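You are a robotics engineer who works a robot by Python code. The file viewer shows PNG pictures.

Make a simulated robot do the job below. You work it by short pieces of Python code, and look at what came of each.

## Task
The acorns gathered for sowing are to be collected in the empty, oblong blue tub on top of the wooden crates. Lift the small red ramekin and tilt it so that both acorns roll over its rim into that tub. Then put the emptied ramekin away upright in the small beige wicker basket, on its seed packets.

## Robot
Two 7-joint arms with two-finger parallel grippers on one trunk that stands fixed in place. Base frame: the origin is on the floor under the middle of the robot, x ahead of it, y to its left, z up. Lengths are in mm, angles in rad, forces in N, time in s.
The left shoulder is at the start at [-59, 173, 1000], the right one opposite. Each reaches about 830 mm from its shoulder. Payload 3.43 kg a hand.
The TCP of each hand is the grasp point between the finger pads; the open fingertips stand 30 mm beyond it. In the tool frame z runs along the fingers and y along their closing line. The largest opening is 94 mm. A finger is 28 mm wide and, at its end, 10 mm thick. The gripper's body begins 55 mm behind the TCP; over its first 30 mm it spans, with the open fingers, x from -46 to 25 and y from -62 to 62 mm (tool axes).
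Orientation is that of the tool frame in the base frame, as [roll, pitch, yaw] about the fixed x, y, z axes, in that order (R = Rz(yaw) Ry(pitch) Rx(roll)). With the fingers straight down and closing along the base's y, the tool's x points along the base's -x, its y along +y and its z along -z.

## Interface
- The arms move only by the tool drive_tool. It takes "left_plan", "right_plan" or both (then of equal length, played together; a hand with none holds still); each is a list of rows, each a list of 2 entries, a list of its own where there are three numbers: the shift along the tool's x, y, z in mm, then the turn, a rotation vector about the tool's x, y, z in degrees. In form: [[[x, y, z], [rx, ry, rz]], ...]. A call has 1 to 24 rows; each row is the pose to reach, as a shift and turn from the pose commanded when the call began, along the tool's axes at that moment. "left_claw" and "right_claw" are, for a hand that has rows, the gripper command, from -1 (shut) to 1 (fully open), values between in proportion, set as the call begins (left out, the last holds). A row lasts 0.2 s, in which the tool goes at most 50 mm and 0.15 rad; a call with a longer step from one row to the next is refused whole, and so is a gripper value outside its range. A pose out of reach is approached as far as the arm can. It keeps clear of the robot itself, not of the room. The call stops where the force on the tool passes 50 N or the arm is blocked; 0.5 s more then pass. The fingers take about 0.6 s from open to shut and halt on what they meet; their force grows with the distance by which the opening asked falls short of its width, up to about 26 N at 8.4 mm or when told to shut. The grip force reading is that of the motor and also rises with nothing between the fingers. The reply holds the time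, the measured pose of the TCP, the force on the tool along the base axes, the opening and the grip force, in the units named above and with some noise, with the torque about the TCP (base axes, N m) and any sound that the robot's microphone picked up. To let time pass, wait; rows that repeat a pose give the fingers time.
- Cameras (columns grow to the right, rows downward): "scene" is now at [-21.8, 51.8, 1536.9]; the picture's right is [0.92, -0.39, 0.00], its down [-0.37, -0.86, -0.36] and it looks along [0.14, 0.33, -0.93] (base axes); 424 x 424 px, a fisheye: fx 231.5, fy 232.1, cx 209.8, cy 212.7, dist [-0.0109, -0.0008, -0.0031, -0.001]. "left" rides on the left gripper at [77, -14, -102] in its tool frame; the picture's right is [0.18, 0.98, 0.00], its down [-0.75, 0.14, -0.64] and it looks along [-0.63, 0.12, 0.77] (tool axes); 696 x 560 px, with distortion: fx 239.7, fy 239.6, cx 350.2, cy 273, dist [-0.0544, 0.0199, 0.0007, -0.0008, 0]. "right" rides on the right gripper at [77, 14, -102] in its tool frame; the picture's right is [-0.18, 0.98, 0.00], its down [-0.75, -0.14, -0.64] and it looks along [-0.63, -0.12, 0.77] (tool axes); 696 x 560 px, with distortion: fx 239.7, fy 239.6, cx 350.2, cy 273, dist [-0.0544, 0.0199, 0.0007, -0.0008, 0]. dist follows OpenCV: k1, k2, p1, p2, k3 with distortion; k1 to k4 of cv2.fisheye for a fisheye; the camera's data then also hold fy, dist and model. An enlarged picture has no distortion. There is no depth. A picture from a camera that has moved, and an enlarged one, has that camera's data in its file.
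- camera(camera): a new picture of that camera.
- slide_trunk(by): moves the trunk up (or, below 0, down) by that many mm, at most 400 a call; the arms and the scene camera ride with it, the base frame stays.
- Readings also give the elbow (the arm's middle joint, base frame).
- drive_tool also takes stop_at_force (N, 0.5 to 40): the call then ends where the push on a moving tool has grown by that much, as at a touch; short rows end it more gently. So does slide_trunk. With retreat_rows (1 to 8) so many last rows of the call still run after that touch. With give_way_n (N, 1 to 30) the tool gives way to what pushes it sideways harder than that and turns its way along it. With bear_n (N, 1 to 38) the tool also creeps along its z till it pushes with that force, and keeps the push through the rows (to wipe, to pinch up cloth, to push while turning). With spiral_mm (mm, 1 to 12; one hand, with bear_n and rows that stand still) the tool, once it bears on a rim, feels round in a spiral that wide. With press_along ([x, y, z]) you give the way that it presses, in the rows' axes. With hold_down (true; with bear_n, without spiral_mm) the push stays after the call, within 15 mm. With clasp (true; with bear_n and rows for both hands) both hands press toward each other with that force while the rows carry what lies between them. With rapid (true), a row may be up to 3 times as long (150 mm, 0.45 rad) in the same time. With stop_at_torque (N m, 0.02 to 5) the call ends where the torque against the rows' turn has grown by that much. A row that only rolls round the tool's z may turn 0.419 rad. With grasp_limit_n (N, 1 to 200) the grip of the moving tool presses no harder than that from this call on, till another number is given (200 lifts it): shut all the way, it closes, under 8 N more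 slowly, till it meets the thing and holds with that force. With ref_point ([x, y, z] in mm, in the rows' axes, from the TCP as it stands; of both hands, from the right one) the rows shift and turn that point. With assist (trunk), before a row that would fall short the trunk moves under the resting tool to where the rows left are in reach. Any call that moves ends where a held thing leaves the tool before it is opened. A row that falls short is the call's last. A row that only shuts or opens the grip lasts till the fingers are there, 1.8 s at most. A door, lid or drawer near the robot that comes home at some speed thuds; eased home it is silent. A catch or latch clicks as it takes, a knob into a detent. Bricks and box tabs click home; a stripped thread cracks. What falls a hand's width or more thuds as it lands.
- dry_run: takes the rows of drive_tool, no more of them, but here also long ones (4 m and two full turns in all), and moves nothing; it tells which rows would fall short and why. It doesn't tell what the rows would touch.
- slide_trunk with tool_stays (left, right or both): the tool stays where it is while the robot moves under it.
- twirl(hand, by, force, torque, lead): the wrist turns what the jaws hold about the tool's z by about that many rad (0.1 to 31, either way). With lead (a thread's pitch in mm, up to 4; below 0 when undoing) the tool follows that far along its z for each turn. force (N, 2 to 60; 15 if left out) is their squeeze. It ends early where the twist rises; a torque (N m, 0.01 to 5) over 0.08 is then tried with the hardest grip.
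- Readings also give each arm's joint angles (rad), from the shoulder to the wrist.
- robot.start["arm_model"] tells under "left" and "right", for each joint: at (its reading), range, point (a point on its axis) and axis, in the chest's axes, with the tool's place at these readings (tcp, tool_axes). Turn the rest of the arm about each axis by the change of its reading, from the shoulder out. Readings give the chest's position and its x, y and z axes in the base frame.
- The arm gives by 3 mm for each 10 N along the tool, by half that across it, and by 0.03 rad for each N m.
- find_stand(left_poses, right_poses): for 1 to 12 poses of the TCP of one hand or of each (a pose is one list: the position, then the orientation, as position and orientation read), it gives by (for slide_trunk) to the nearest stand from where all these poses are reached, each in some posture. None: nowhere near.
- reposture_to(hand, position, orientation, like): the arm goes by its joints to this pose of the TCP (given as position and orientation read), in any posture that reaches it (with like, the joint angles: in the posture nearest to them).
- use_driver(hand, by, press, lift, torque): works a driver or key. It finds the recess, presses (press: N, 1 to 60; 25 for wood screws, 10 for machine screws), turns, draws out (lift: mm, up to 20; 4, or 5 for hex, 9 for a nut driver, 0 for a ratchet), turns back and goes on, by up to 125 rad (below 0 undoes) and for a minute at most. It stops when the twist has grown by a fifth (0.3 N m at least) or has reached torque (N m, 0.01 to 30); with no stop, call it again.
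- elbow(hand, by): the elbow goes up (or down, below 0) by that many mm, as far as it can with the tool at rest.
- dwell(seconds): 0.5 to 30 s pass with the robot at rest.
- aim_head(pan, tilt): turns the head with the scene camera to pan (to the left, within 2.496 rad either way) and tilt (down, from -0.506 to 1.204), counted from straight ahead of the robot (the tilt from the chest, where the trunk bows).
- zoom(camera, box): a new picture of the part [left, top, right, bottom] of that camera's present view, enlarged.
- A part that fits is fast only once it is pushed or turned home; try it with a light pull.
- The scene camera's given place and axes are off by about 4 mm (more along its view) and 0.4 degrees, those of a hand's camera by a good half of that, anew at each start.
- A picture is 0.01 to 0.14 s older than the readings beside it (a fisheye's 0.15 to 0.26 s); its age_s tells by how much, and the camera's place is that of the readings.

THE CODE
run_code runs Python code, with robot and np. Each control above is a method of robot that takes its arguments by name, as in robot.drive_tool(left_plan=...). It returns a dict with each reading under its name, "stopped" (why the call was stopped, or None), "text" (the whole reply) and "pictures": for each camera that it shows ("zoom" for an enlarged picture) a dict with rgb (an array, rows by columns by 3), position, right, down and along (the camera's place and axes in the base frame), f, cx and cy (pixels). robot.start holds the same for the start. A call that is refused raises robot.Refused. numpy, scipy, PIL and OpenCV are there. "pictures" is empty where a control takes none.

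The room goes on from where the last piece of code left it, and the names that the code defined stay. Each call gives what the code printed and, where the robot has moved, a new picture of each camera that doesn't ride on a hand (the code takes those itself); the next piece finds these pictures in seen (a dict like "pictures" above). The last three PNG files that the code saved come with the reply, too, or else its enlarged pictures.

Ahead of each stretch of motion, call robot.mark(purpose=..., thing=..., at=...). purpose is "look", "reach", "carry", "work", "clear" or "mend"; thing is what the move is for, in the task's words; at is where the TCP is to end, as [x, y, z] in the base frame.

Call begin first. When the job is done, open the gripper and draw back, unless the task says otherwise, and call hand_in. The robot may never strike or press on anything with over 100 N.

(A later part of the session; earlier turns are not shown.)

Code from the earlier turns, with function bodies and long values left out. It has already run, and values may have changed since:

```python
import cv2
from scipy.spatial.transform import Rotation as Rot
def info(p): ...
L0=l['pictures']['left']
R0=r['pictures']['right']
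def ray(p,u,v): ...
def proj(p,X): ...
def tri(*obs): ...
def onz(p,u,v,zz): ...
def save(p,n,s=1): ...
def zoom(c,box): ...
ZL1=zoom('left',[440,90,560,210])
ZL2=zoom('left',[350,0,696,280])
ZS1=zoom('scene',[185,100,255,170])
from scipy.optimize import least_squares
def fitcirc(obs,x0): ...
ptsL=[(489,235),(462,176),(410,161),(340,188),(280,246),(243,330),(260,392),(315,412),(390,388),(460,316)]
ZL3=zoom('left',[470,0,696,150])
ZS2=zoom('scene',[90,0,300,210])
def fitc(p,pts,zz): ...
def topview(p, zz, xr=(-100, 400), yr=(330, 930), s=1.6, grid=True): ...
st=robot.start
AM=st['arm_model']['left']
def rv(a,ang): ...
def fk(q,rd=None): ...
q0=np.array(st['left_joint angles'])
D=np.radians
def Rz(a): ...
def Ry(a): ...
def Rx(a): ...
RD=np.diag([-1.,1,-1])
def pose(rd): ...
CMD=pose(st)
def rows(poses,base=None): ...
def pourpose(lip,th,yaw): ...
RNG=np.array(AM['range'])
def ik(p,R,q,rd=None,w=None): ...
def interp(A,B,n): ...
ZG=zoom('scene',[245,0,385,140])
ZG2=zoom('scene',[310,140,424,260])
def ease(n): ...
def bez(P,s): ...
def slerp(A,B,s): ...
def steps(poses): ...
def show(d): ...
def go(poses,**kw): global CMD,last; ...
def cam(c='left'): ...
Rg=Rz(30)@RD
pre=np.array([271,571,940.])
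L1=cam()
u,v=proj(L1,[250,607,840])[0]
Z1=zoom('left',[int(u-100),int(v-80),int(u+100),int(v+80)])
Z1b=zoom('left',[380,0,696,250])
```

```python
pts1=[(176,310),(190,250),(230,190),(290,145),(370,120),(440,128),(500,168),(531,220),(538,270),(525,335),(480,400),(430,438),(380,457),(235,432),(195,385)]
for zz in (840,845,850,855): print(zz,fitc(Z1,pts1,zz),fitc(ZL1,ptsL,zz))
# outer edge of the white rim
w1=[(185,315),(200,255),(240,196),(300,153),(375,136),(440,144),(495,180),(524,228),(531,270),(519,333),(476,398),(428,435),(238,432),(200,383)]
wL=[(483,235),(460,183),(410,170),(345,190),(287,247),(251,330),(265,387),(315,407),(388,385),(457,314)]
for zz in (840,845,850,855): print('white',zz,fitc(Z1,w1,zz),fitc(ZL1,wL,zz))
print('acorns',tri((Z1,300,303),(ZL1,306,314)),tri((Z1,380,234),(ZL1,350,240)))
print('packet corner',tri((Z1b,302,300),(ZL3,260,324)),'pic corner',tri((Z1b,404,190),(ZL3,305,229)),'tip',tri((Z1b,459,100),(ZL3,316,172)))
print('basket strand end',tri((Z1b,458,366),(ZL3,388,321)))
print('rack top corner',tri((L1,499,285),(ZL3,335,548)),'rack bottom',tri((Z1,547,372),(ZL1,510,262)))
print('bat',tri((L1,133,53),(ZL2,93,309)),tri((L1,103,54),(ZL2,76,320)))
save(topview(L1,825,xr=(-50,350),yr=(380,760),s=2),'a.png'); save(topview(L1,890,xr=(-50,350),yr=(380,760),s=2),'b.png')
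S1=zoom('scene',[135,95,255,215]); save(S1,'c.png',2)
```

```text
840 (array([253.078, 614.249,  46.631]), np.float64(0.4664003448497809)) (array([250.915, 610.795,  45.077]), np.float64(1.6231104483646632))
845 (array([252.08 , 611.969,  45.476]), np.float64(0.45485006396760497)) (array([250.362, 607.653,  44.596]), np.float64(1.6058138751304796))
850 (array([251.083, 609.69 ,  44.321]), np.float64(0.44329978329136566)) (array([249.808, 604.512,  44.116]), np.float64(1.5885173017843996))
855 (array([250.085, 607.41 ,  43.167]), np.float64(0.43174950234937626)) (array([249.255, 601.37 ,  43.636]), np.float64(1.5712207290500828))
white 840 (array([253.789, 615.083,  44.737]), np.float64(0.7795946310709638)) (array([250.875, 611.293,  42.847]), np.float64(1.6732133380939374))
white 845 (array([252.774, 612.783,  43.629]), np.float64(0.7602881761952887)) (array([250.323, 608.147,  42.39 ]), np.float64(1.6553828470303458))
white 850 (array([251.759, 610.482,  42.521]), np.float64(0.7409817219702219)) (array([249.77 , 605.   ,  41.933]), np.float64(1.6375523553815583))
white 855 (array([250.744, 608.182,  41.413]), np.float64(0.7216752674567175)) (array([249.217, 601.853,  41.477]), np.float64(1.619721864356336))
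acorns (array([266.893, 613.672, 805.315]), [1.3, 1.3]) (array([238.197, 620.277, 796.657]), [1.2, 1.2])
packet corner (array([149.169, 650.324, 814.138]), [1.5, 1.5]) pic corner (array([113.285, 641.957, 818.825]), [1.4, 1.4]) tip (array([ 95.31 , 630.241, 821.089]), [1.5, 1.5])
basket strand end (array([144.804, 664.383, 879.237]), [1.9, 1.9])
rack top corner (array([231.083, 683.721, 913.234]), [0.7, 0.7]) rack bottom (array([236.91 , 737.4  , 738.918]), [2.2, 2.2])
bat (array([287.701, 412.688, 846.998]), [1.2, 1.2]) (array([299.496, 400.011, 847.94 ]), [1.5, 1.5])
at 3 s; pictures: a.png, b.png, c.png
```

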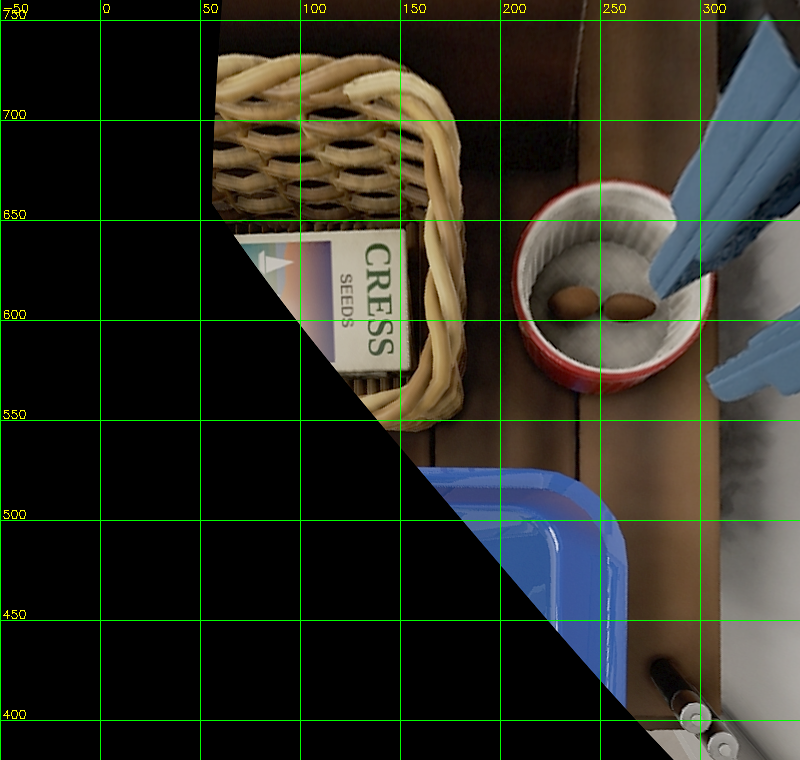

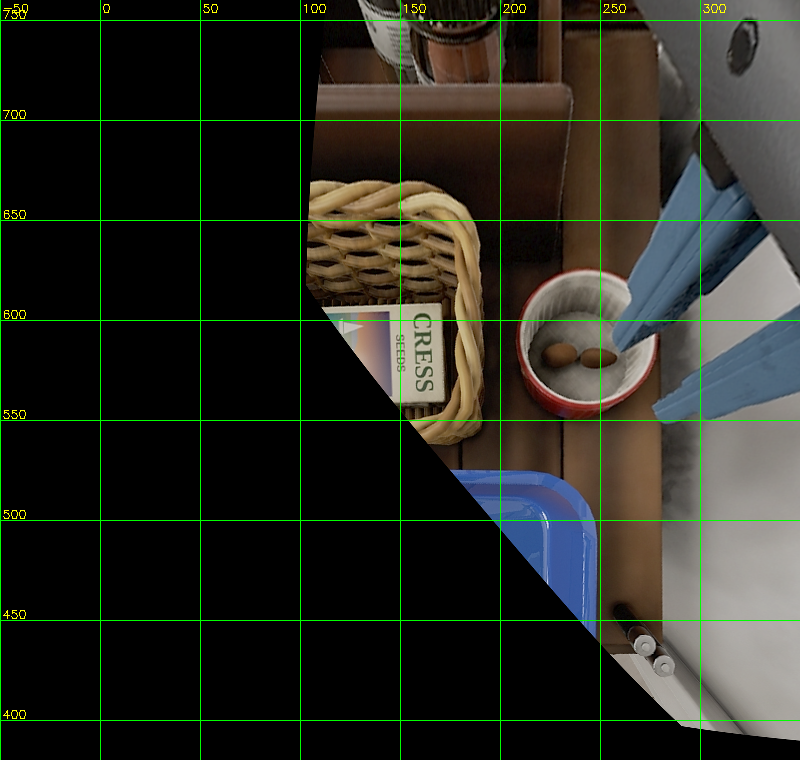

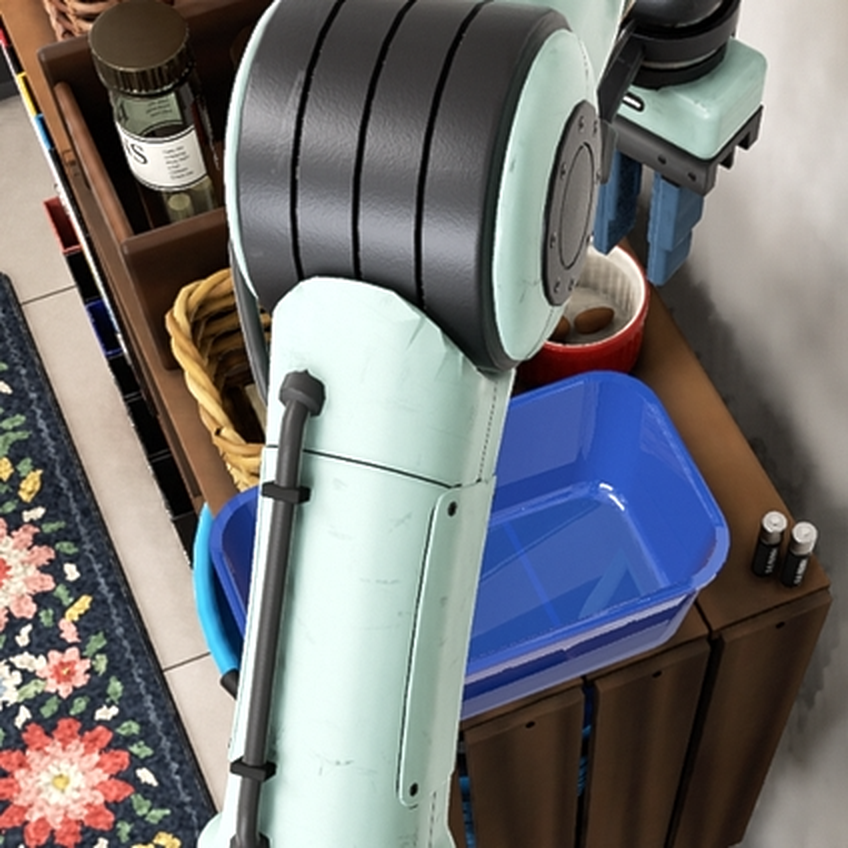

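```python
def adj(p,dr,dt):
    M=np.stack([p['right'],p['down'],p['along']],1)
    M2=M@Rot.from_rotvec(dr).as_matrix()
    q=dict(p); q['right'],q['down'],q['along']=M2.T; q['position']=p['position']+M@dt; return q
feat={
'bat1':[('S',ZS1,356,387),('A',ZL2,93,309),('R',R0,614,83),('B',L1,133,53)],
'bat2':[('S',ZS1,381,396),('A',ZL2,76,320),('R',R0,595,97),('B',L1,103,54)],
'ac1':[('S',ZS1,204,217),('A',ZL1,306,314),('B',Z1,300,303)],
'ac2':[('S',ZS1,167,225),('A',ZL1,350,240),('B',Z1,380,234)],
'crate':[('S',S1,415,294.5),('A',ZL2,52,324),('R',R0,558,113)],
'pk1':[('B',Z1b,302,300),('A',ZL3,260,324)],
'pk2':[('B',Z1b,404,190),('A',ZL3,305,229)],
'pk3':[('B',Z1b,459,100),('A',ZL3,316,172)],
'strand':[('B',Z1b,458,366),('A',ZL3,388,321)],
'rack':[('B',L1,499,285),('A',ZL3,335,548)]}
wS=np.array([(253,385),(372,289),(494,385),(283,320),(456,320),(372,477),(285,447),(465,445)])/2
names=list(feat)
def camfix(x,k,p):
    if k=='S': return adj(p,x[0:3]*D(.4),x[3:6]*np.array([3,3,5]))
    if k=='R': return adj(p,x[6:9]*D(.3),x[9:12]*2.5)
    e=x[18:21] if k=='A' else x[21:24] if k=='B' else np.zeros(3)
    return adj(p,x[12:15]*D(.25)+e*0.001,x[15:18]*np.array([2,2,3]))
def res(x):
    r=list(x[:24])
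    for i,n in enumerate(names):
        X=x[28+3*i:31+3*i]
        for k,p,u,v in feat[n]:
            o,d=ray(camfix(x,k,p),u,v); w=X-o; w/=np.linalg.norm(w); r+=list(np.cross(w,d)/0.002)
    for k,p,pts in (('S',ZS1,wS),('A',ZL1,wL),('B',Z1,w1)):
        pp=camfix(x,k,p)
        for u,v in pts:
            X=onz(pp,u,v,x[26]); r.append((np.hypot(X[0]-x[24],X[1]-x[25])-x[27])/(0.5 if k=='B' else 1.2))
    return r
x0=np.r_[np.zeros(24),251,609,850,42,np.concatenate([tri(*[o[1:] for o in feat[n]])[0] for n in names])]
sol=least_squares(res,x0,loss='soft_l1'); XB=sol.x
print(XB[:24],sol.cost); print('rim',XB[24:28])
for i,n in enumerate(names): print(n,XB[28+3*i:31+3*i])
S1f=camfix(XB,'S',S1)
save(topview(S1f,880,xr=(-100,350),yr=(340,760),s=2),'a.png')
# fingers overlay
p,R=pose(last)
ZF=zoom('left',[270,180,430,320]); im=ZF['rgb'].copy()
for sy in (-1,1):
    for tx in (-14,-10,10,14):
        for tz in (30,0):
            for pp,c in ((ZF,(255,0,0)),(camfix(XB,'B',ZF),(0,255,0))):
                u,v=proj(pp,p+R@np.array([tx,sy*12.7,tz]))[0]; cv2.circle(im,(int(u),int(v)),2,c,-1)
save(im,'b.png')
S2=zoom('scene',[208,95,250,137]); save(S2,'c.png',2)
```

```text
[ 0.521  0.369  0.317  0.118 -0.216  0.458  0.024 -0.113  0.102  0.029  0.138  0.045 -0.741  1.557  1.247  0.48  -0.261 -0.481 -0.207  0.131  0.213  0.067
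  0.063 -0.029] 11.266149141824641
rim [249.435 612.273 850.962  42.626]
bat1 [284.929 417.124 851.602]
bat2 [297.204 403.854 850.612]
ac1 [262.893 611.309 819.455]
ac2 [234.552 613.032 821.364]
crate [315.604 389.897 805.936]
pk1 [150.518 644.459 832.183]
pk2 [114.791 639.532 831.351]
pk3 [ 96.881 628.96  832.184]
strand [143.888 665.321 884.608]
rack [232.008 706.599 898.054]
at 3 s; pictures: a.png, b.png, c.png
```

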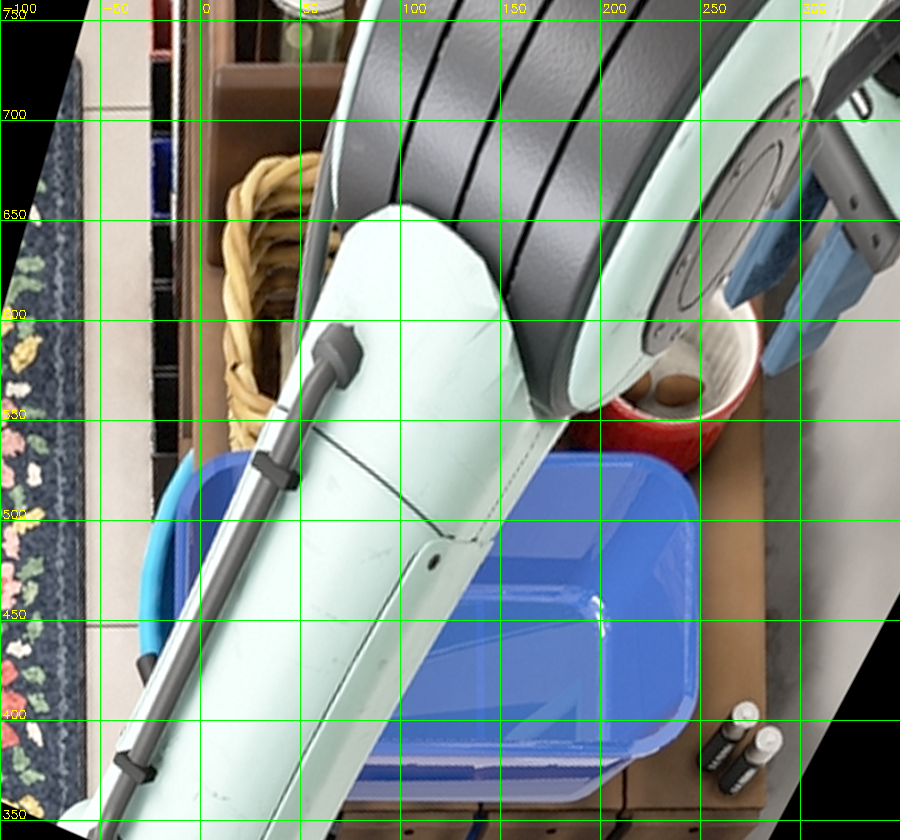

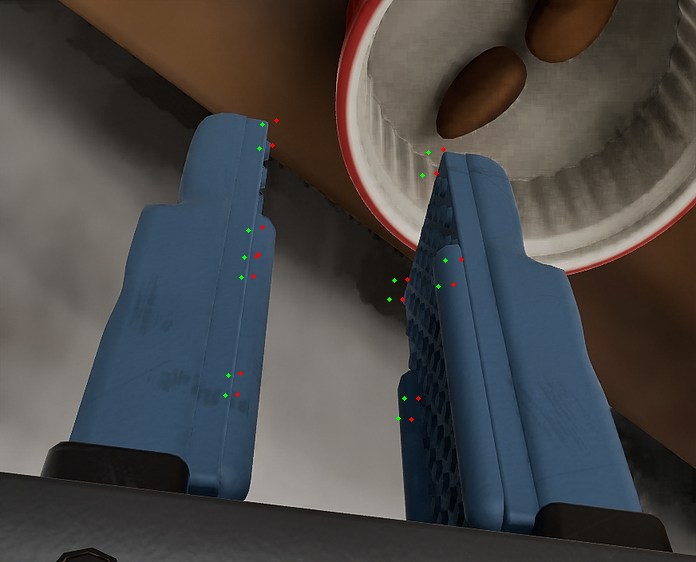

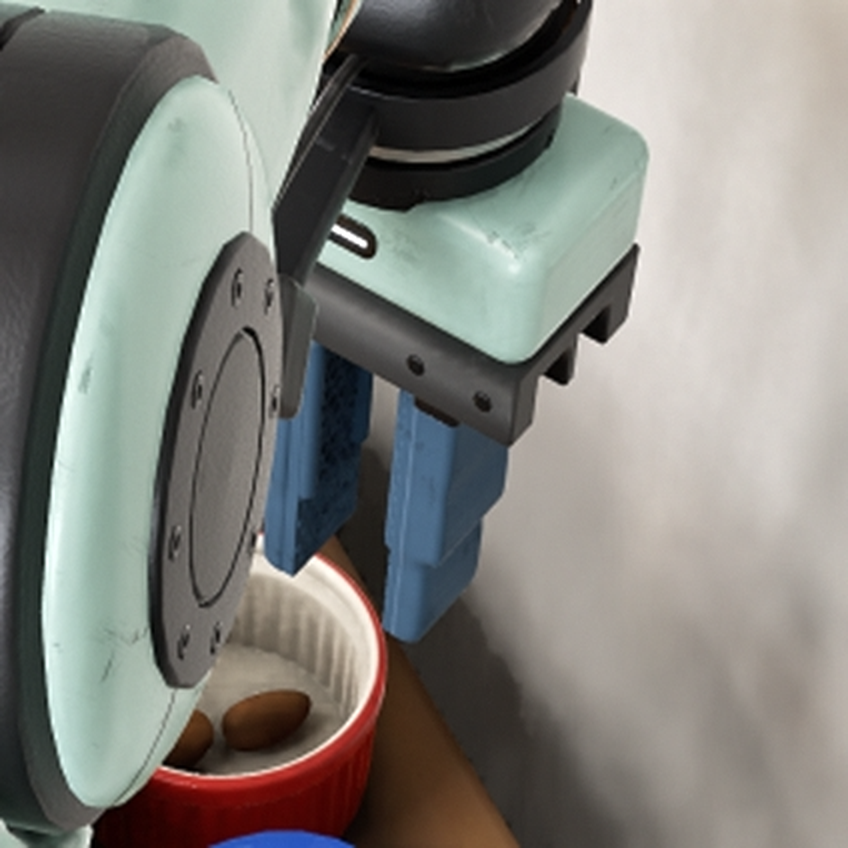

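```python
Rg2=Rg@Rx(-2)
g=np.array([270,575,854.])
robot.mark(purpose='reach',thing='small red ramekin',at=g.tolist())
go([(bez([CMD[0],[270,575,900],g],s),slerp(CMD[1],Rg2,s)) for s in ease(7)])
L2=cam(); save(L2,'a.png')
Z2=zoom('left',[280,130,560,355]); save(Z2,'b.png')
```

```text
steps (np.float64(19.158781044724247), 0.007767445904301078)
time_s: 5.1
left_position: [270.5, 574.6, 859.3]
left_orientation: [3.108, 0.007, -2.621]
left_wrist_force: [-0.3, -1.4, 8.0]
left_moment: [0.2, 0.03, 0.0]
left_finger_gap: 25.5
left_grip_force: 0.2
left_joint angles: [0.689, 0.428, -0.171, 1.398, -0.099, 0.949, -0.29]
left_elbow: [96.1, 371.0, 1201.4]
left joints allow a turn about the tool's z of: [2.967, -4.014]
trunk travel left (down, up): [-277.0, 59.0]
chest position: [-88.2, -0.7, 1003.8]
chest axes: [[0.9894, 0.0001, -0.1453], [0.0, 1.0, 0.001], [0.1453, -0.001, 0.9894]]
head pan, tilt: [1.166, 1.201]
at 5 s; pictures: scene, a.png, b.png
```

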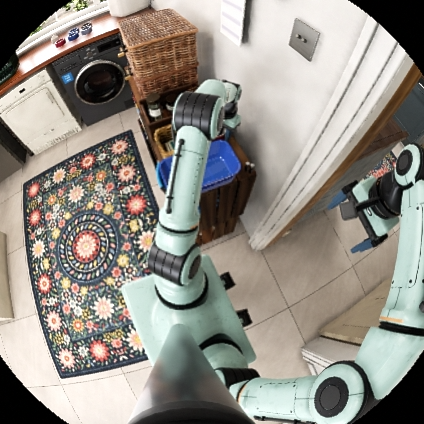

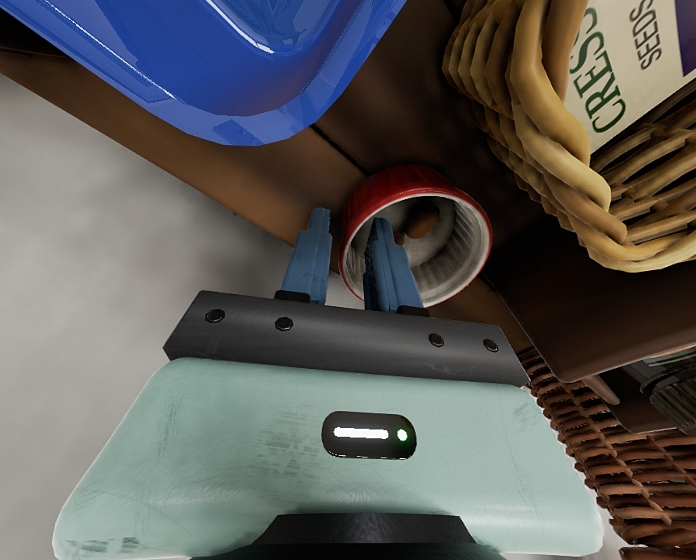

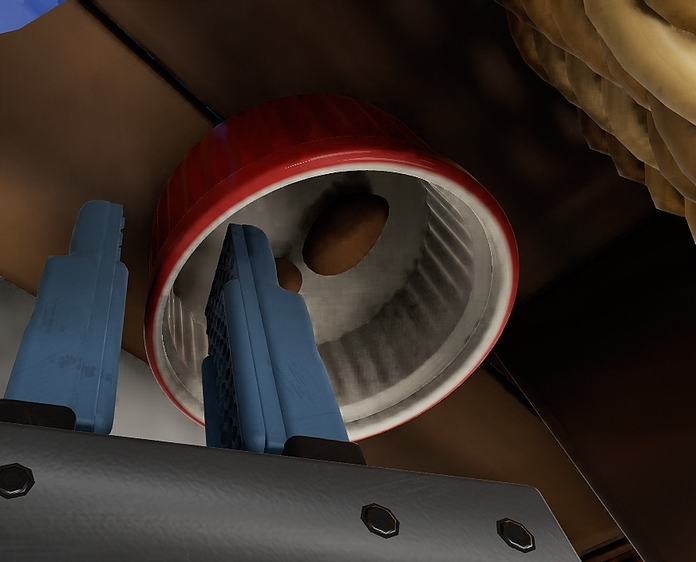

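```python
w2=[(155,335),(166,285),(200,238),(250,197),(310,170),(375,160),(440,170),(490,205),(513,260),(503,320),(465,375),(415,413),(365,435),(195,417),(166,380)]
for zz in (845,848,851,854):
    print(zz,fitc(camfix(XB,'C',Z2),w2,zz),fitc(camfix(XB,'B',Z1),w1,zz)); print('  raw',fitc(Z2,w2,zz),fitc(Z1,w1,zz))
print(tri((camfix(XB,'C',Z2),346,234),(camfix(XB,'B',Z1),380,234)))
print(tri((camfix(XB,'C',L2),564,383),(camfix(XB,'B',L1),499,285)))
print(camfix(XB,'C',L2)['position'])
save(topview(camfix(XB,'C',L2),882,xr=(100,350),yr=(450,720),s=3),'a.png');save(topview(camfix(XB,'B',L1),882,xr=(100,350),yr=(450,720),s=3),'b.png')
S3=zoom('scene',[190,90,260,160]); save(S3,'c.png',2)
```

```text
845 (array([250.46 , 614.967,  45.183]), np.float64(0.7818619913110112)) (array([250.756, 615.138,  44.027]), np.float64(0.6413399874850612))
  raw (array([251.974, 612.759,  44.456]), np.float64(1.0070020703941651)) (array([252.774, 612.783,  43.629]), np.float64(0.7602881761952887))
848 (array([249.407, 612.506,  44.011]), np.float64(0.7615689086785764)) (array([250.156, 613.725,  43.359]), np.float64(0.6316066612866535))
  raw (array([250.916, 610.343,  43.295]), np.float64(0.9806866852536231)) (array([252.165, 611.402,  42.965]), np.float64(0.7487043037369858))
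851 (array([248.354, 610.045,  42.838]), np.float64(0.7412758265724122)) (array([249.555, 612.313,  42.691]), np.float64(0.6218733351975416))
  raw (array([249.858, 607.927,  42.133]), np.float64(0.9543712999491163)) (array([251.556, 610.022,  42.3  ]), np.float64(0.7371204307673409))
854 (array([247.3  , 607.584,  41.665]), np.float64(0.7209827442620949)) (array([248.954, 610.901,  42.023]), np.float64(0.6121400100499486))
  raw (array([248.801, 605.51 ,  40.971]), np.float64(0.9280559142803426)) (array([250.947, 608.642,  41.635]), np.float64(0.7255365583340279))
(array([235.354, 616.421, 813.193]), [0.0, 0.0])
(array([229.991, 691.408, 909.972]), [0.4, 0.4])
[209.876 520.144 960.585]
at 5 s; pictures: a.png, b.png, c.png
```

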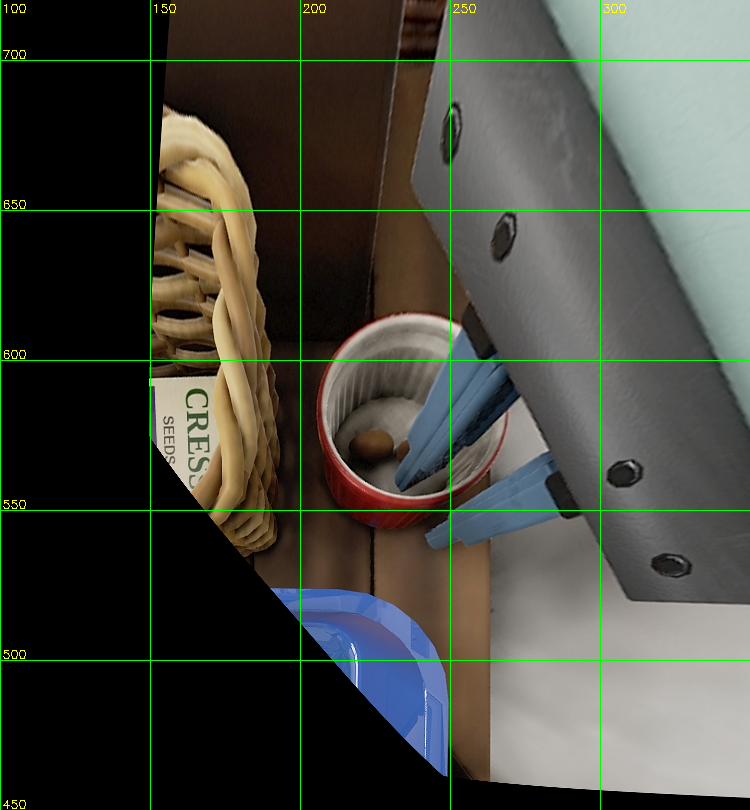

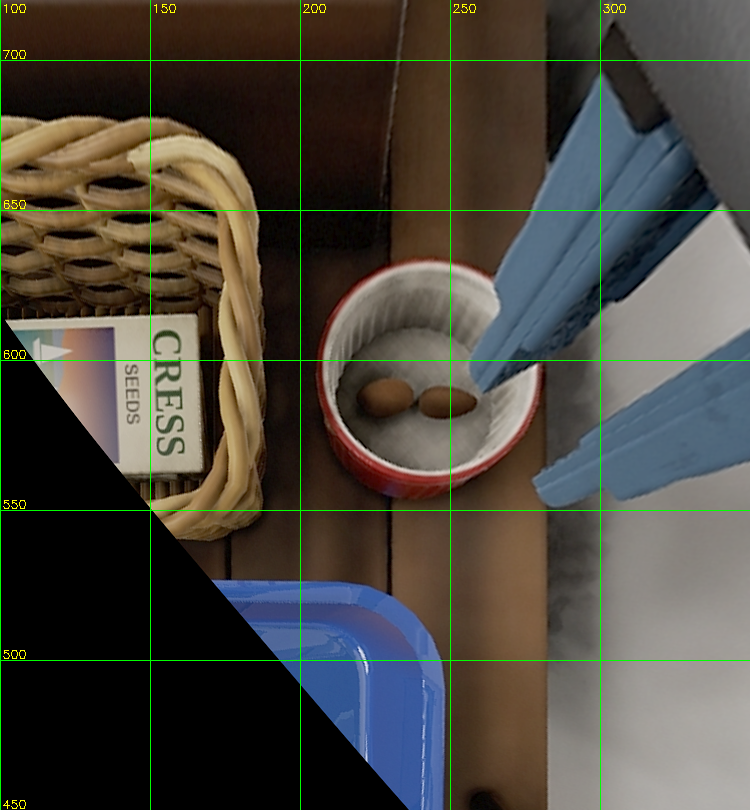

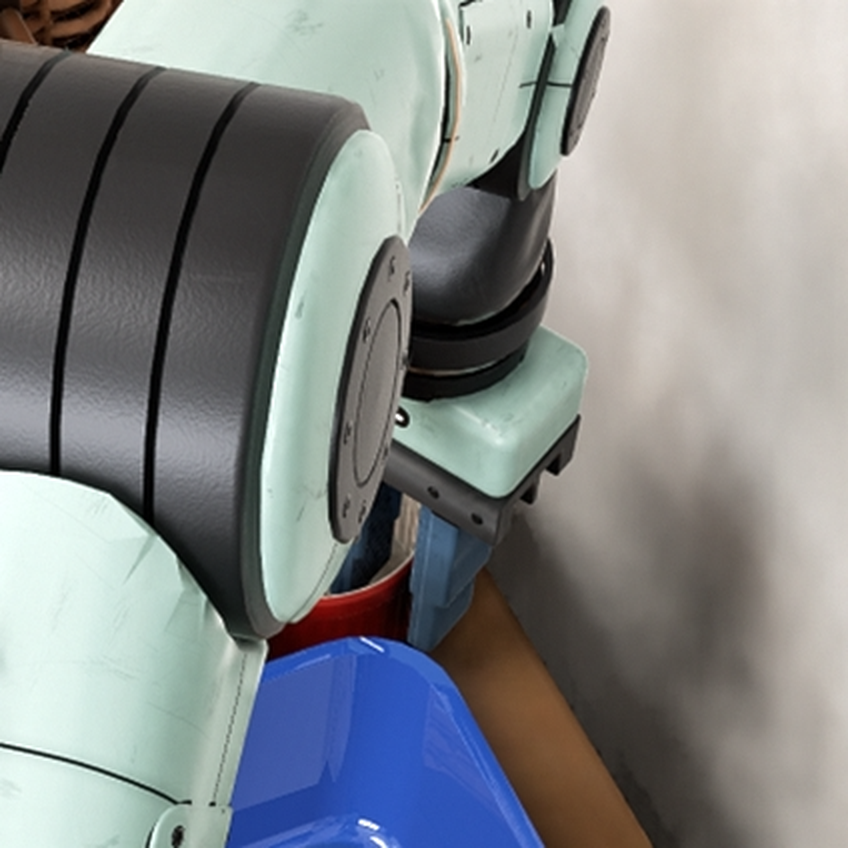

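```python
g2=np.array([269.7,574.3,859.5])
robot.mark(purpose='reach',thing='small red ramekin',at=g2.tolist())
go([(g2,Rg2)])
go([(g2,Rg2)],left_claw=-1)
L3=cam()
Z3=zoom('left',[280,130,560,355]); save(Z3,'b.png')
```

```text
steps (np.float64(5.552476924760702), 7.630641366848113e-18)
time_s: 5.7
left_position: [267.7, 574.8, 859.3]
left_orientation: [3.11, -0.001, -2.62]
left_wrist_force: [-0.3, 0.6, -0.6]
left_moment: [0.01, 0.02, 0.0]
left_finger_gap: 25.5
left_grip_force: 0.0
left_joint angles: [0.689, 0.422, -0.171, 1.403, -0.099, 0.955, -0.291]
left_elbow: [95.2, 371.7, 1204.2]
left joints allow a turn about the tool's z of: [2.967, -4.014]
trunk travel left (down, up): [-277.0, 59.0]
chest position: [-87.5, 0.2, 1004.0]
chest axes: [[0.9893, 0.0, -0.1457], [0.0, 1.0, 0.0], [0.1457, 0.0, 0.9893]]
head pan, tilt: [1.166, 1.201]
steps (np.float64(0.0), 0.0)
time_s: 6.3
left_position: [269.2, 574.5, 860.2]
left_orientation: [3.105, 0.002, -2.623]
left_wrist_force: [-0.5, 1.0, 1.8]
left_mean force: [-0.02, 0.34, 0.84]
left_moment: [0.19, 0.11, -0.06]
left_finger_gap: 7.3
left_grip_force: 25.9
left_joint angles: [0.684, 0.422, -0.173, 1.401, -0.105, 0.955, -0.286]
left_elbow: [98.4, 370.4, 1207.0]
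left joints allow a turn about the tool's z of: [2.967, -4.014]
trunk travel left (down, up): [-277.0, 59.0]
chest position: [-87.4, 0.2, 1004.1]
chest axes: [[0.9893, 0.0, -0.1457], [0.0, 1.0, 0.0], [0.1457, 0.0, 0.9893]]
head pan, tilt: [1.166, 1.201]
at 6 s; pictures: scene, b.png
```

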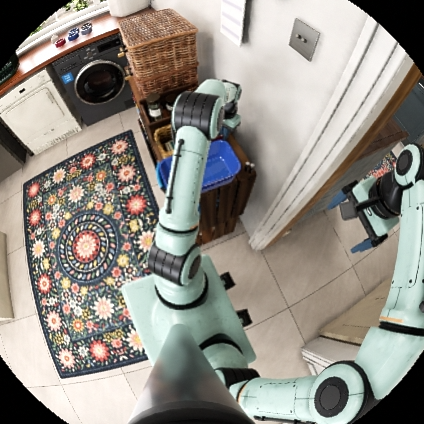

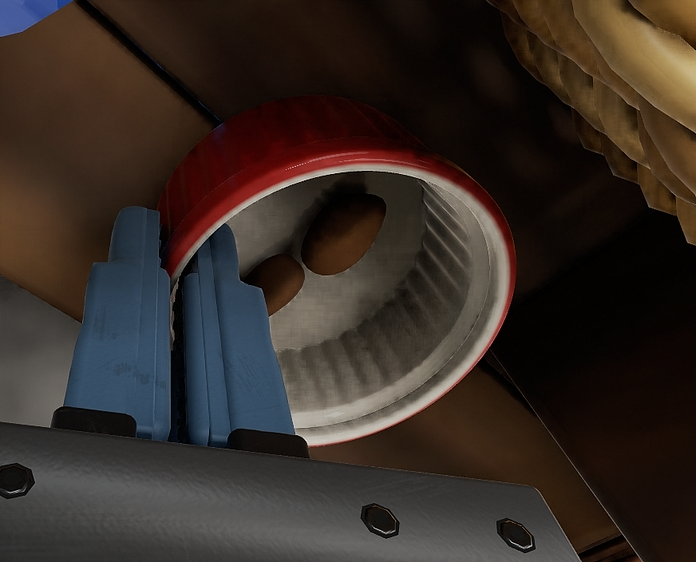

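```python
YAW=78
Rc=Rz(YAW)@RD@Rx(-2)
c=np.array([215,446,985.])
ctrl=[CMD[0],[270,574,960],[272,574,1010],[250,500,990],c]
ss=np.linspace(0,1,200); PP=np.array([bez(ctrl,s) for s in ss]); arc=np.r_[0,np.cumsum(np.linalg.norm(np.diff(PP,axis=0),axis=1))]; arc/=arc[-1]
def sm(x): x=np.clip(x,0,1); return x*x*(3-2*x)
path=[(bez(ctrl,np.interp(a,arc,ss)),slerp(CMD[1],Rc,sm((a-0.3)/0.7))) for a in ease(16)]
for p,R in path: print(p.round(),(p+R@np.array([0,41,56])).round())
print(robot.dry_run(left_plan=rows(path))['text'])
robot.mark(purpose='carry',thing='small red ramekin',at=c.tolist())
go(path)
L4=cam(); save(L4,'a.png')
Z4=zoom('left',[280,130,560,355]); save(Z4,'b.png')
S4=zoom('scene',[135,85,265,215]); save(S4,'c.png',2)
```

```text
[270. 574. 862.] [248. 611. 807.]
[270. 574. 869.] [248. 611. 814.]
[270. 574. 880.] [248. 611. 826.]
[270. 574. 895.] [248. 611. 841.]
[270. 573. 914.] [248. 610. 859.]
[269. 571. 935.] [248. 608. 880.]
[268. 566. 957.] [245. 602. 902.]
[264. 553. 977.] [237. 587. 922.]
[257. 534. 988.] [225. 562. 933.]
[249. 513. 991.] [213. 535. 936.]
[241. 493. 990.] [201. 511. 936.]
[233. 477. 989.] [192. 490. 934.]
[226. 464. 987.] [184. 474. 932.]
[220. 454. 986.] [178. 463. 931.]
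[216. 448. 985.] [174. 457. 931.]
[215. 446. 985.] [173. 455. 930.]
every row is in reach
steps (np.float64(23.597234784696017), 0.16733298669804517)
Traceback (most recent call last):
  File "code13", line 12, in <module>
    go(path)
    ~~^^^^^^
  File "code7", line 17, in go
    last=robot.drive_tool(left_plan=rows(poses),**kw)
Refused: row 9 steps farther than a row can; nothing moved
at 6 s; pictures: scene
```

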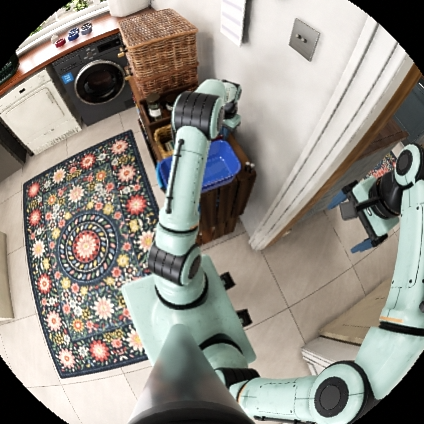

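```python
n=17
path=[(bez(ctrl,np.interp(a,arc,ss)),slerp(CMD[1],Rc,sm(((i+1)/n-0.33)/0.67))) for i,a in enumerate(ease(n))]
robot.mark(purpose='carry',thing='small red ramekin',at=c.tolist())
go(path)
L4=cam(); save(L4,'a.png')
Z4=zoom('left',[280,130,560,355]); save(Z4,'b.png')
S4=zoom('scene',[135,85,265,215]); save(S4,'c.png',2)
```

```text
steps (np.float64(22.273141095892694), 0.10991527303040619)
time_s: 8.6
left_position: [259.3, 542.8, 980.9]
left_orientation: [3.107, 0.004, -2.426]
left_wrist_force: [-0.4, 0.6, 0.8]
left_moment: [0.02, 0.04, -0.02]
left_finger_gap: 0.0
left_grip_force: 20.4
left_joint angles: [0.571, 0.187, -0.194, 1.398, -0.157, 1.206, -0.031]
left_elbow: [56.2, 334.5, 1256.3]
left joints allow a turn about the tool's z of: [2.967, -3.142]
trunk travel left (down, up): [-277.0, 59.0]
chest position: [-87.4, 0.1, 1004.1]
chest axes: [[0.9893, 0.0, -0.1457], [0.0, 1.0, 0.0001], [0.1457, -0.0001, 0.9893]]
head pan, tilt: [1.166, 1.201]
stopped in row 10 (left hand): the held thing left the tool; the commanded pose is now the measured one
at 9 s; pictures: scene, a.png, b.png, c.png
```

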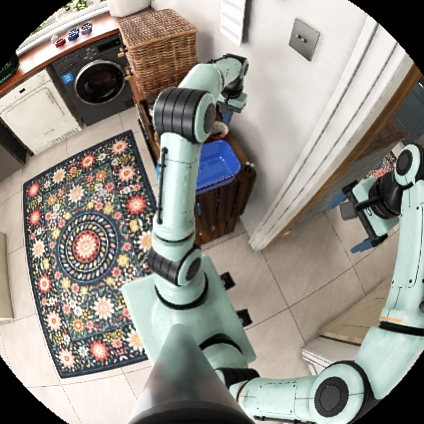

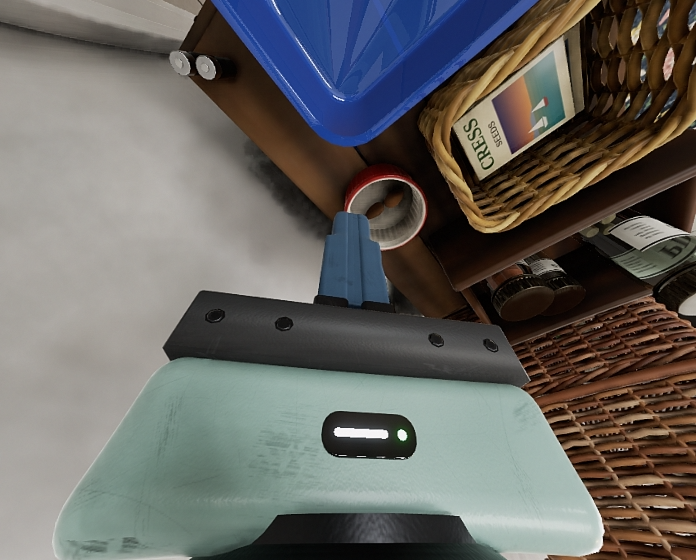

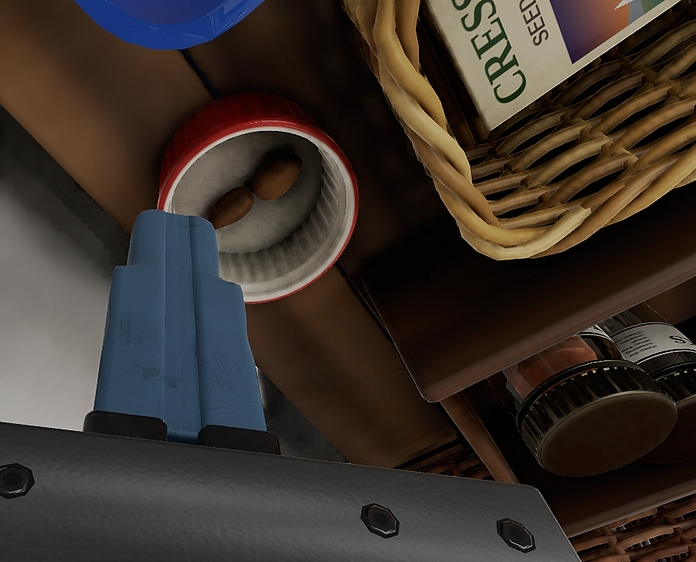

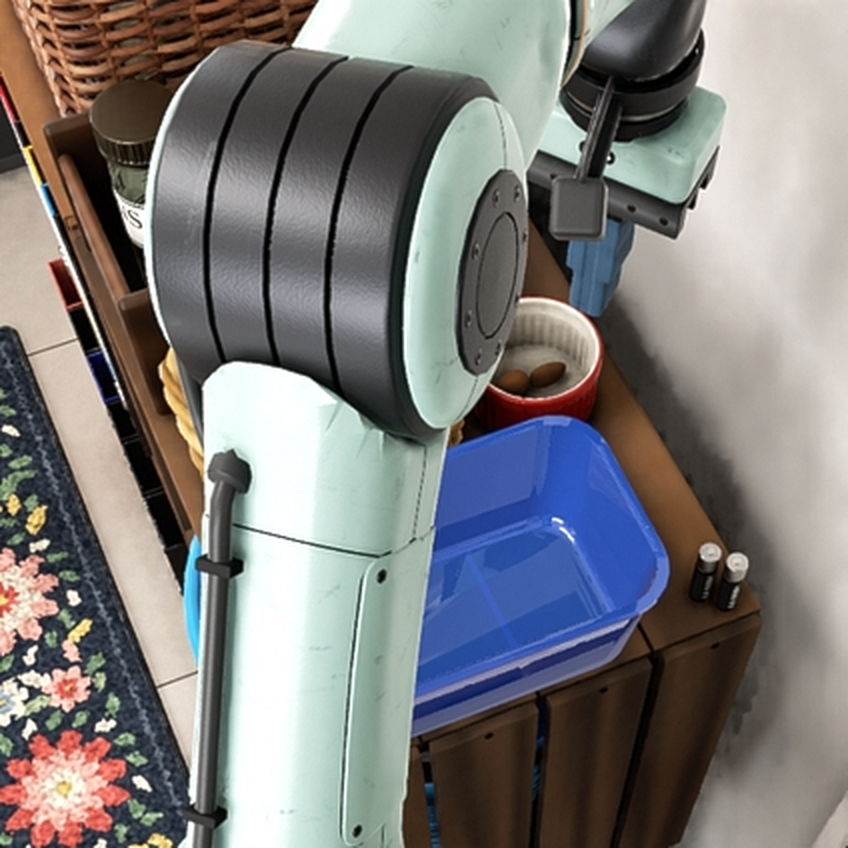

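```python
w4=[(163,208),(175,180),(210,146),(262,127),(310,135),(342,163),(355,205),(345,243),(315,276),(280,295),(250,300)]
for zz in (848,851,854): print(zz,fitc(camfix(XB,'C',Z4),w4,zz),fitc(Z4,w4,zz))
print('acorns',[onz(camfix(XB,'C',Z4),u,v,819).round(1) for u,v in [(230,206),(277,176),(250,190),(257,196),(300,157)]])
L4f=camfix(XB,'C',L4)
save(topview(L4f,882,xr=(-20,330),yr=(420,740),s=2.5),'a.png')
save(topview(L4f,830,xr=(-20,330),yr=(420,740),s=2.5),'b.png')
Z4b=zoom('left',[330,155,445,255]); save((255*(Z4b['rgb']/255.)**0.7).astype(np.uint8),'c.png',1.3)
print(tri((camfix(XB,'B',Z1b),302,300),(camfix(XB,'A',ZL3),260,324),(camfix(XB,'C',Z4),490,130)))
print(tri((camfix(XB,'B',Z1b),458,366),(camfix(XB,'A',ZL3),388,321),(camfix(XB,'C',Z4),587,211)))
```

```text
848 (array([249.94 , 606.301,  43.129]), np.float64(0.8342295696083539)) (array([252.35 , 603.947,  42.724]), np.float64(0.870470435954708))
851 (array([249.447, 604.673,  42.582]), np.float64(0.8236378956820047)) (array([251.845, 602.35 ,  42.179]), np.float64(0.8593816405340817))
854 (array([248.954, 603.046,  42.034]), np.float64(0.8130462215028302)) (array([251.34 , 600.754,  41.635]), np.float64(0.84829284486635))
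acorns [array([260.5, 605.2, 819. ]), array([234.1, 607. , 819. ]), array([248.1, 604.6, 819. ]), array([247.2, 609.4, 819. ]), array([220.6, 606. , 819. ])]
(array([150.348, 642.434, 834.557]), [1.1, 0.5, 1.6])
(array([143.706, 663.968, 886.108]), [0.8, 0.5, 1.2])
at 9 s; pictures: a.png, b.png, c.png
```

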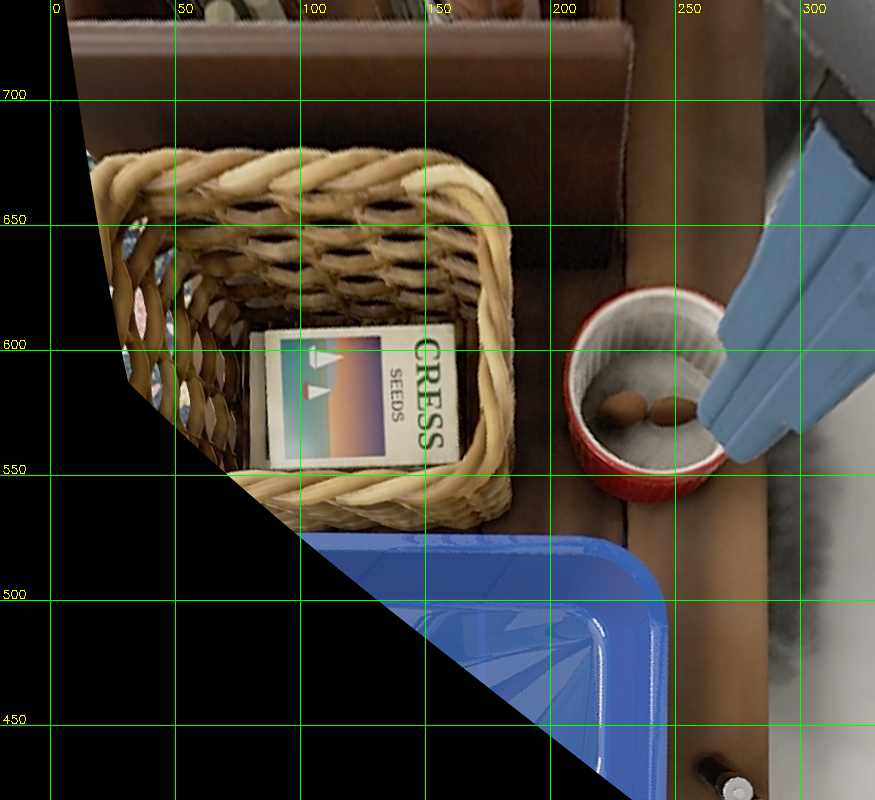

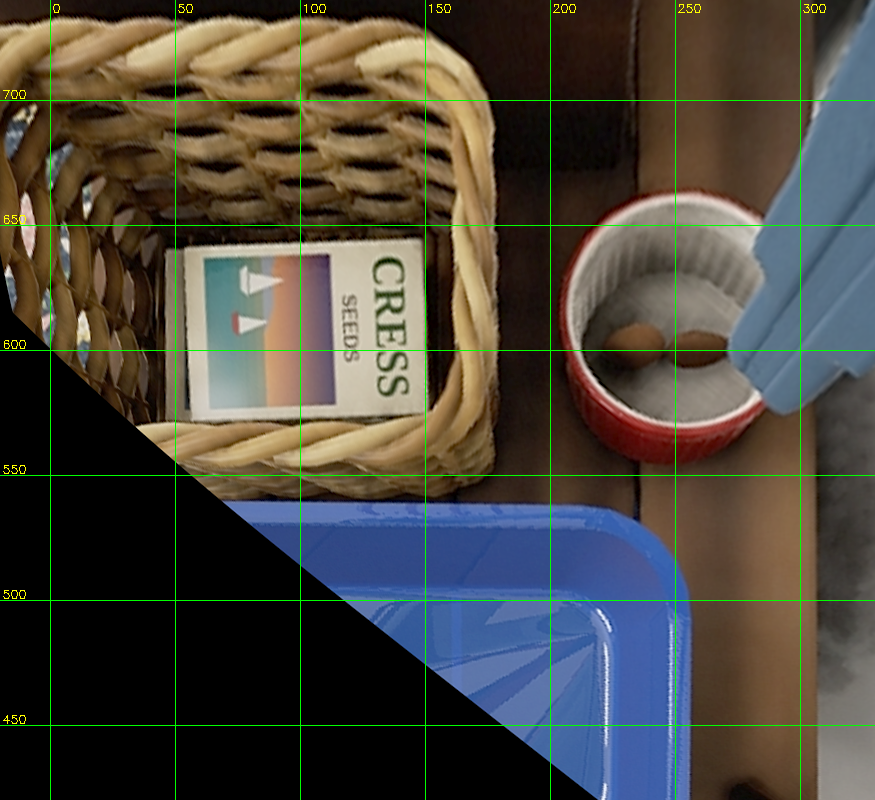

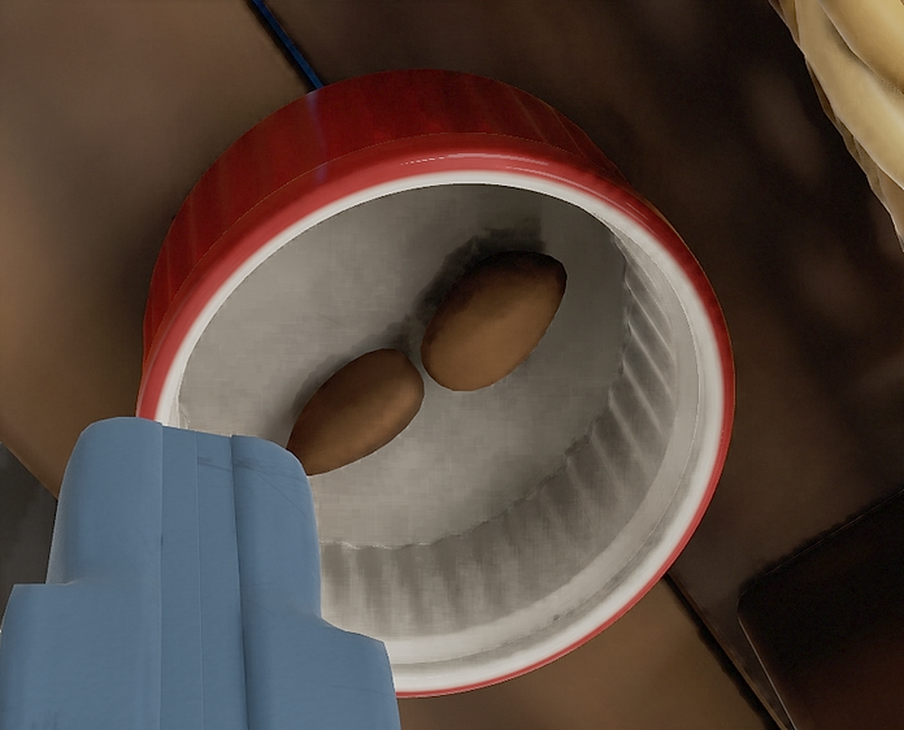

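```python
Rg3=Rz(10)@RD@Rx(-7)
g3=np.array([257.3,562.2,846.])
ax=-Rg3[:,2]
mid=g3+ax*22
robot.mark(purpose='mend',thing='small red ramekin',at=g3.tolist())
n=10
path=[(bez([CMD[0],g3+ax*85,mid],s),slerp(CMD[1],Rg3,sm((i+1)/(n-3)))) for i,s in enumerate(ease(n))]
go(path,left_claw=-0.5)
L5=cam(); save(L5,'a.png')
Z5=zoom('left',[280,130,560,355]); save(Z5,'b.png')
```

```text
steps (np.float64(17.93992329987247), 0.11658117041763814)
time_s: 11.2
left_position: [258.0, 559.8, 870.4]
left_orientation: [3.02, 0.001, -2.967]
left_wrist_force: [0.9, 0.7, 0.4]
left_moment: [0.01, 0.02, 0.04]
left_finger_gap: 24.1
left_grip_force: 0.0
left_joint angles: [0.641, 0.323, -0.168, 1.567, -0.241, 0.841, -0.506]
left_elbow: [81.4, 353.3, 1226.6]
left joints allow a turn about the tool's z of: [2.618, -4.363]
trunk travel left (down, up): [-277.0, 59.0]
chest position: [-87.4, 0.2, 1004.1]
chest axes: [[0.9893, 0.0, -0.1458], [0.0, 1.0, 0.0], [0.1458, 0.0, 0.9893]]
head pan, tilt: [1.166, 1.201]
at 11 s; pictures: scene, a.png, b.png
```

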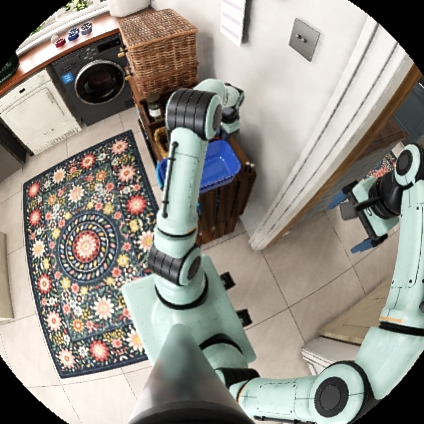

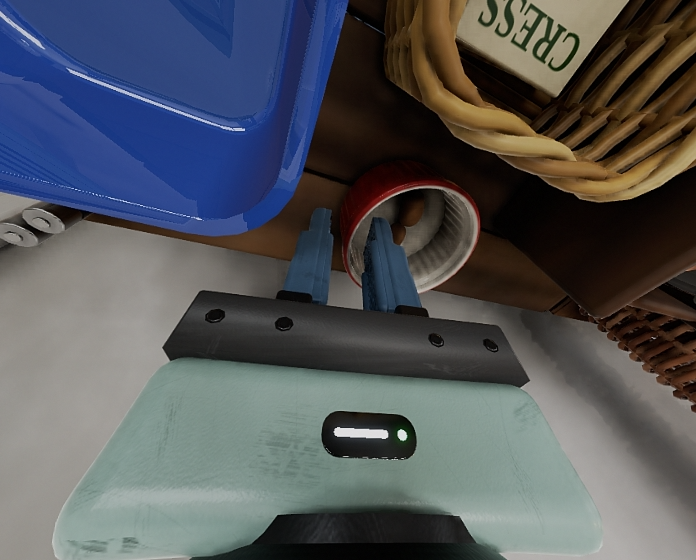

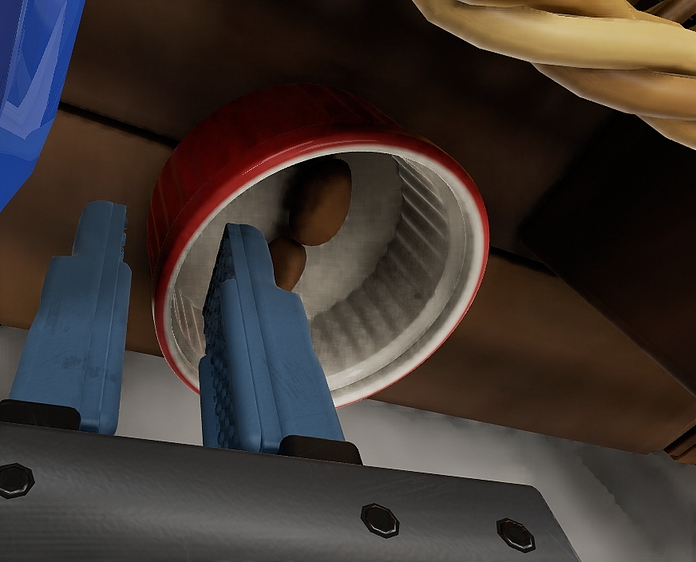

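```python
w5=[(163,320),(170,280),(200,228),(245,182),(300,150),(370,137),(425,150),(465,185),(483,235),(475,282),(440,337),(390,378),(345,402),(190,385),(169,355)]
for zz in (848,851,854): print(zz,fitc(camfix(XB,'C',Z5),w5,zz),fitc(Z5,w5,zz))
print(tri((Z5,320,202),(Z4,277,176)),tri((camfix(XB,'C',Z5),320,202),(camfix(XB,'C',Z4),277,176)))
# inner floor edge and outer base edge
fl5=[(400,180),(400,215),(388,248),(365,280),(335,306),(315,316)]
fl4=[(u/1.3,v/1.3) for u,v in [(625,260),(624,330),(607,400),(560,460),(480,520),(400,546),(330,542)]]
for zz in (808,812,816,820): print(zz,fitc(Z5,fl5,zz),fitc(Z4b,fl4,zz))
b5=[(148,225),(158,180),(185,135),(230,101),(290,84),(345,90),(385,115)]
b4=[(u/1.3,v/1.3) for u,v in [(144,310),(160,245),(210,165),(290,100),(400,69),(500,82),(570,120)]]
for zz in (802,806,810): print('base',zz,fitc(Z5,b5,zz),fitc(Z4b,b4,zz))
```

```text
848 (array([252.005, 606.248,  43.94 ]), np.float64(1.4336864139596628)) (array([252.633, 603.498,  43.195]), np.float64(1.5736299955876518))
851 (array([250.368, 604.133,  42.861]), np.float64(1.3984757384192434)) (array([251.008, 601.428,  42.126]), np.float64(1.5347108704588592))
854 (array([248.731, 602.019,  41.782]), np.float64(1.3632650631017356)) (array([249.382, 599.358,  41.058]), np.float64(1.4957917449276295))
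(array([236.674, 604.159, 819.818]), [0.0, 0.0]) (array([233.465, 603.288, 826.289]), [0.1, 0.1])
808 (array([253.98 , 603.287,  39.769]), np.float64(0.23948261761610468)) (array([253.119, 602.025,  39.832]), np.float64(0.5637356593032976))
812 (array([252.316, 601.217,  38.783]), np.float64(0.23354380503426597)) (array([252.533, 600.233,  39.253]), np.float64(0.5555507499037802))
816 (array([250.653, 599.146,  37.797]), np.float64(0.22760499239653598)) (array([251.946, 598.441,  38.675]), np.float64(0.5473658400724517))
820 (array([248.989, 597.076,  36.811]), np.float64(0.22166617976742486)) (array([251.359, 596.649,  38.097]), np.float64(0.539180930195343))
base 802 (array([253.353, 604.481,  43.603]), np.float64(0.36389326708123093)) (array([253.122, 604.233,  43.468]), np.float64(0.1429066263698715))
base 806 (array([251.764, 602.457,  42.56 ]), np.float64(0.3551928900241208)) (array([252.548, 602.448,  42.851]), np.float64(0.14087598184399042))
base 810 (array([250.175, 600.432,  41.518]), np.float64(0.34649251326690944)) (array([251.973, 600.663,  42.233]), np.float64(0.13884532595671573))
at 11 s; pictures: none, as the robot has not moved
```

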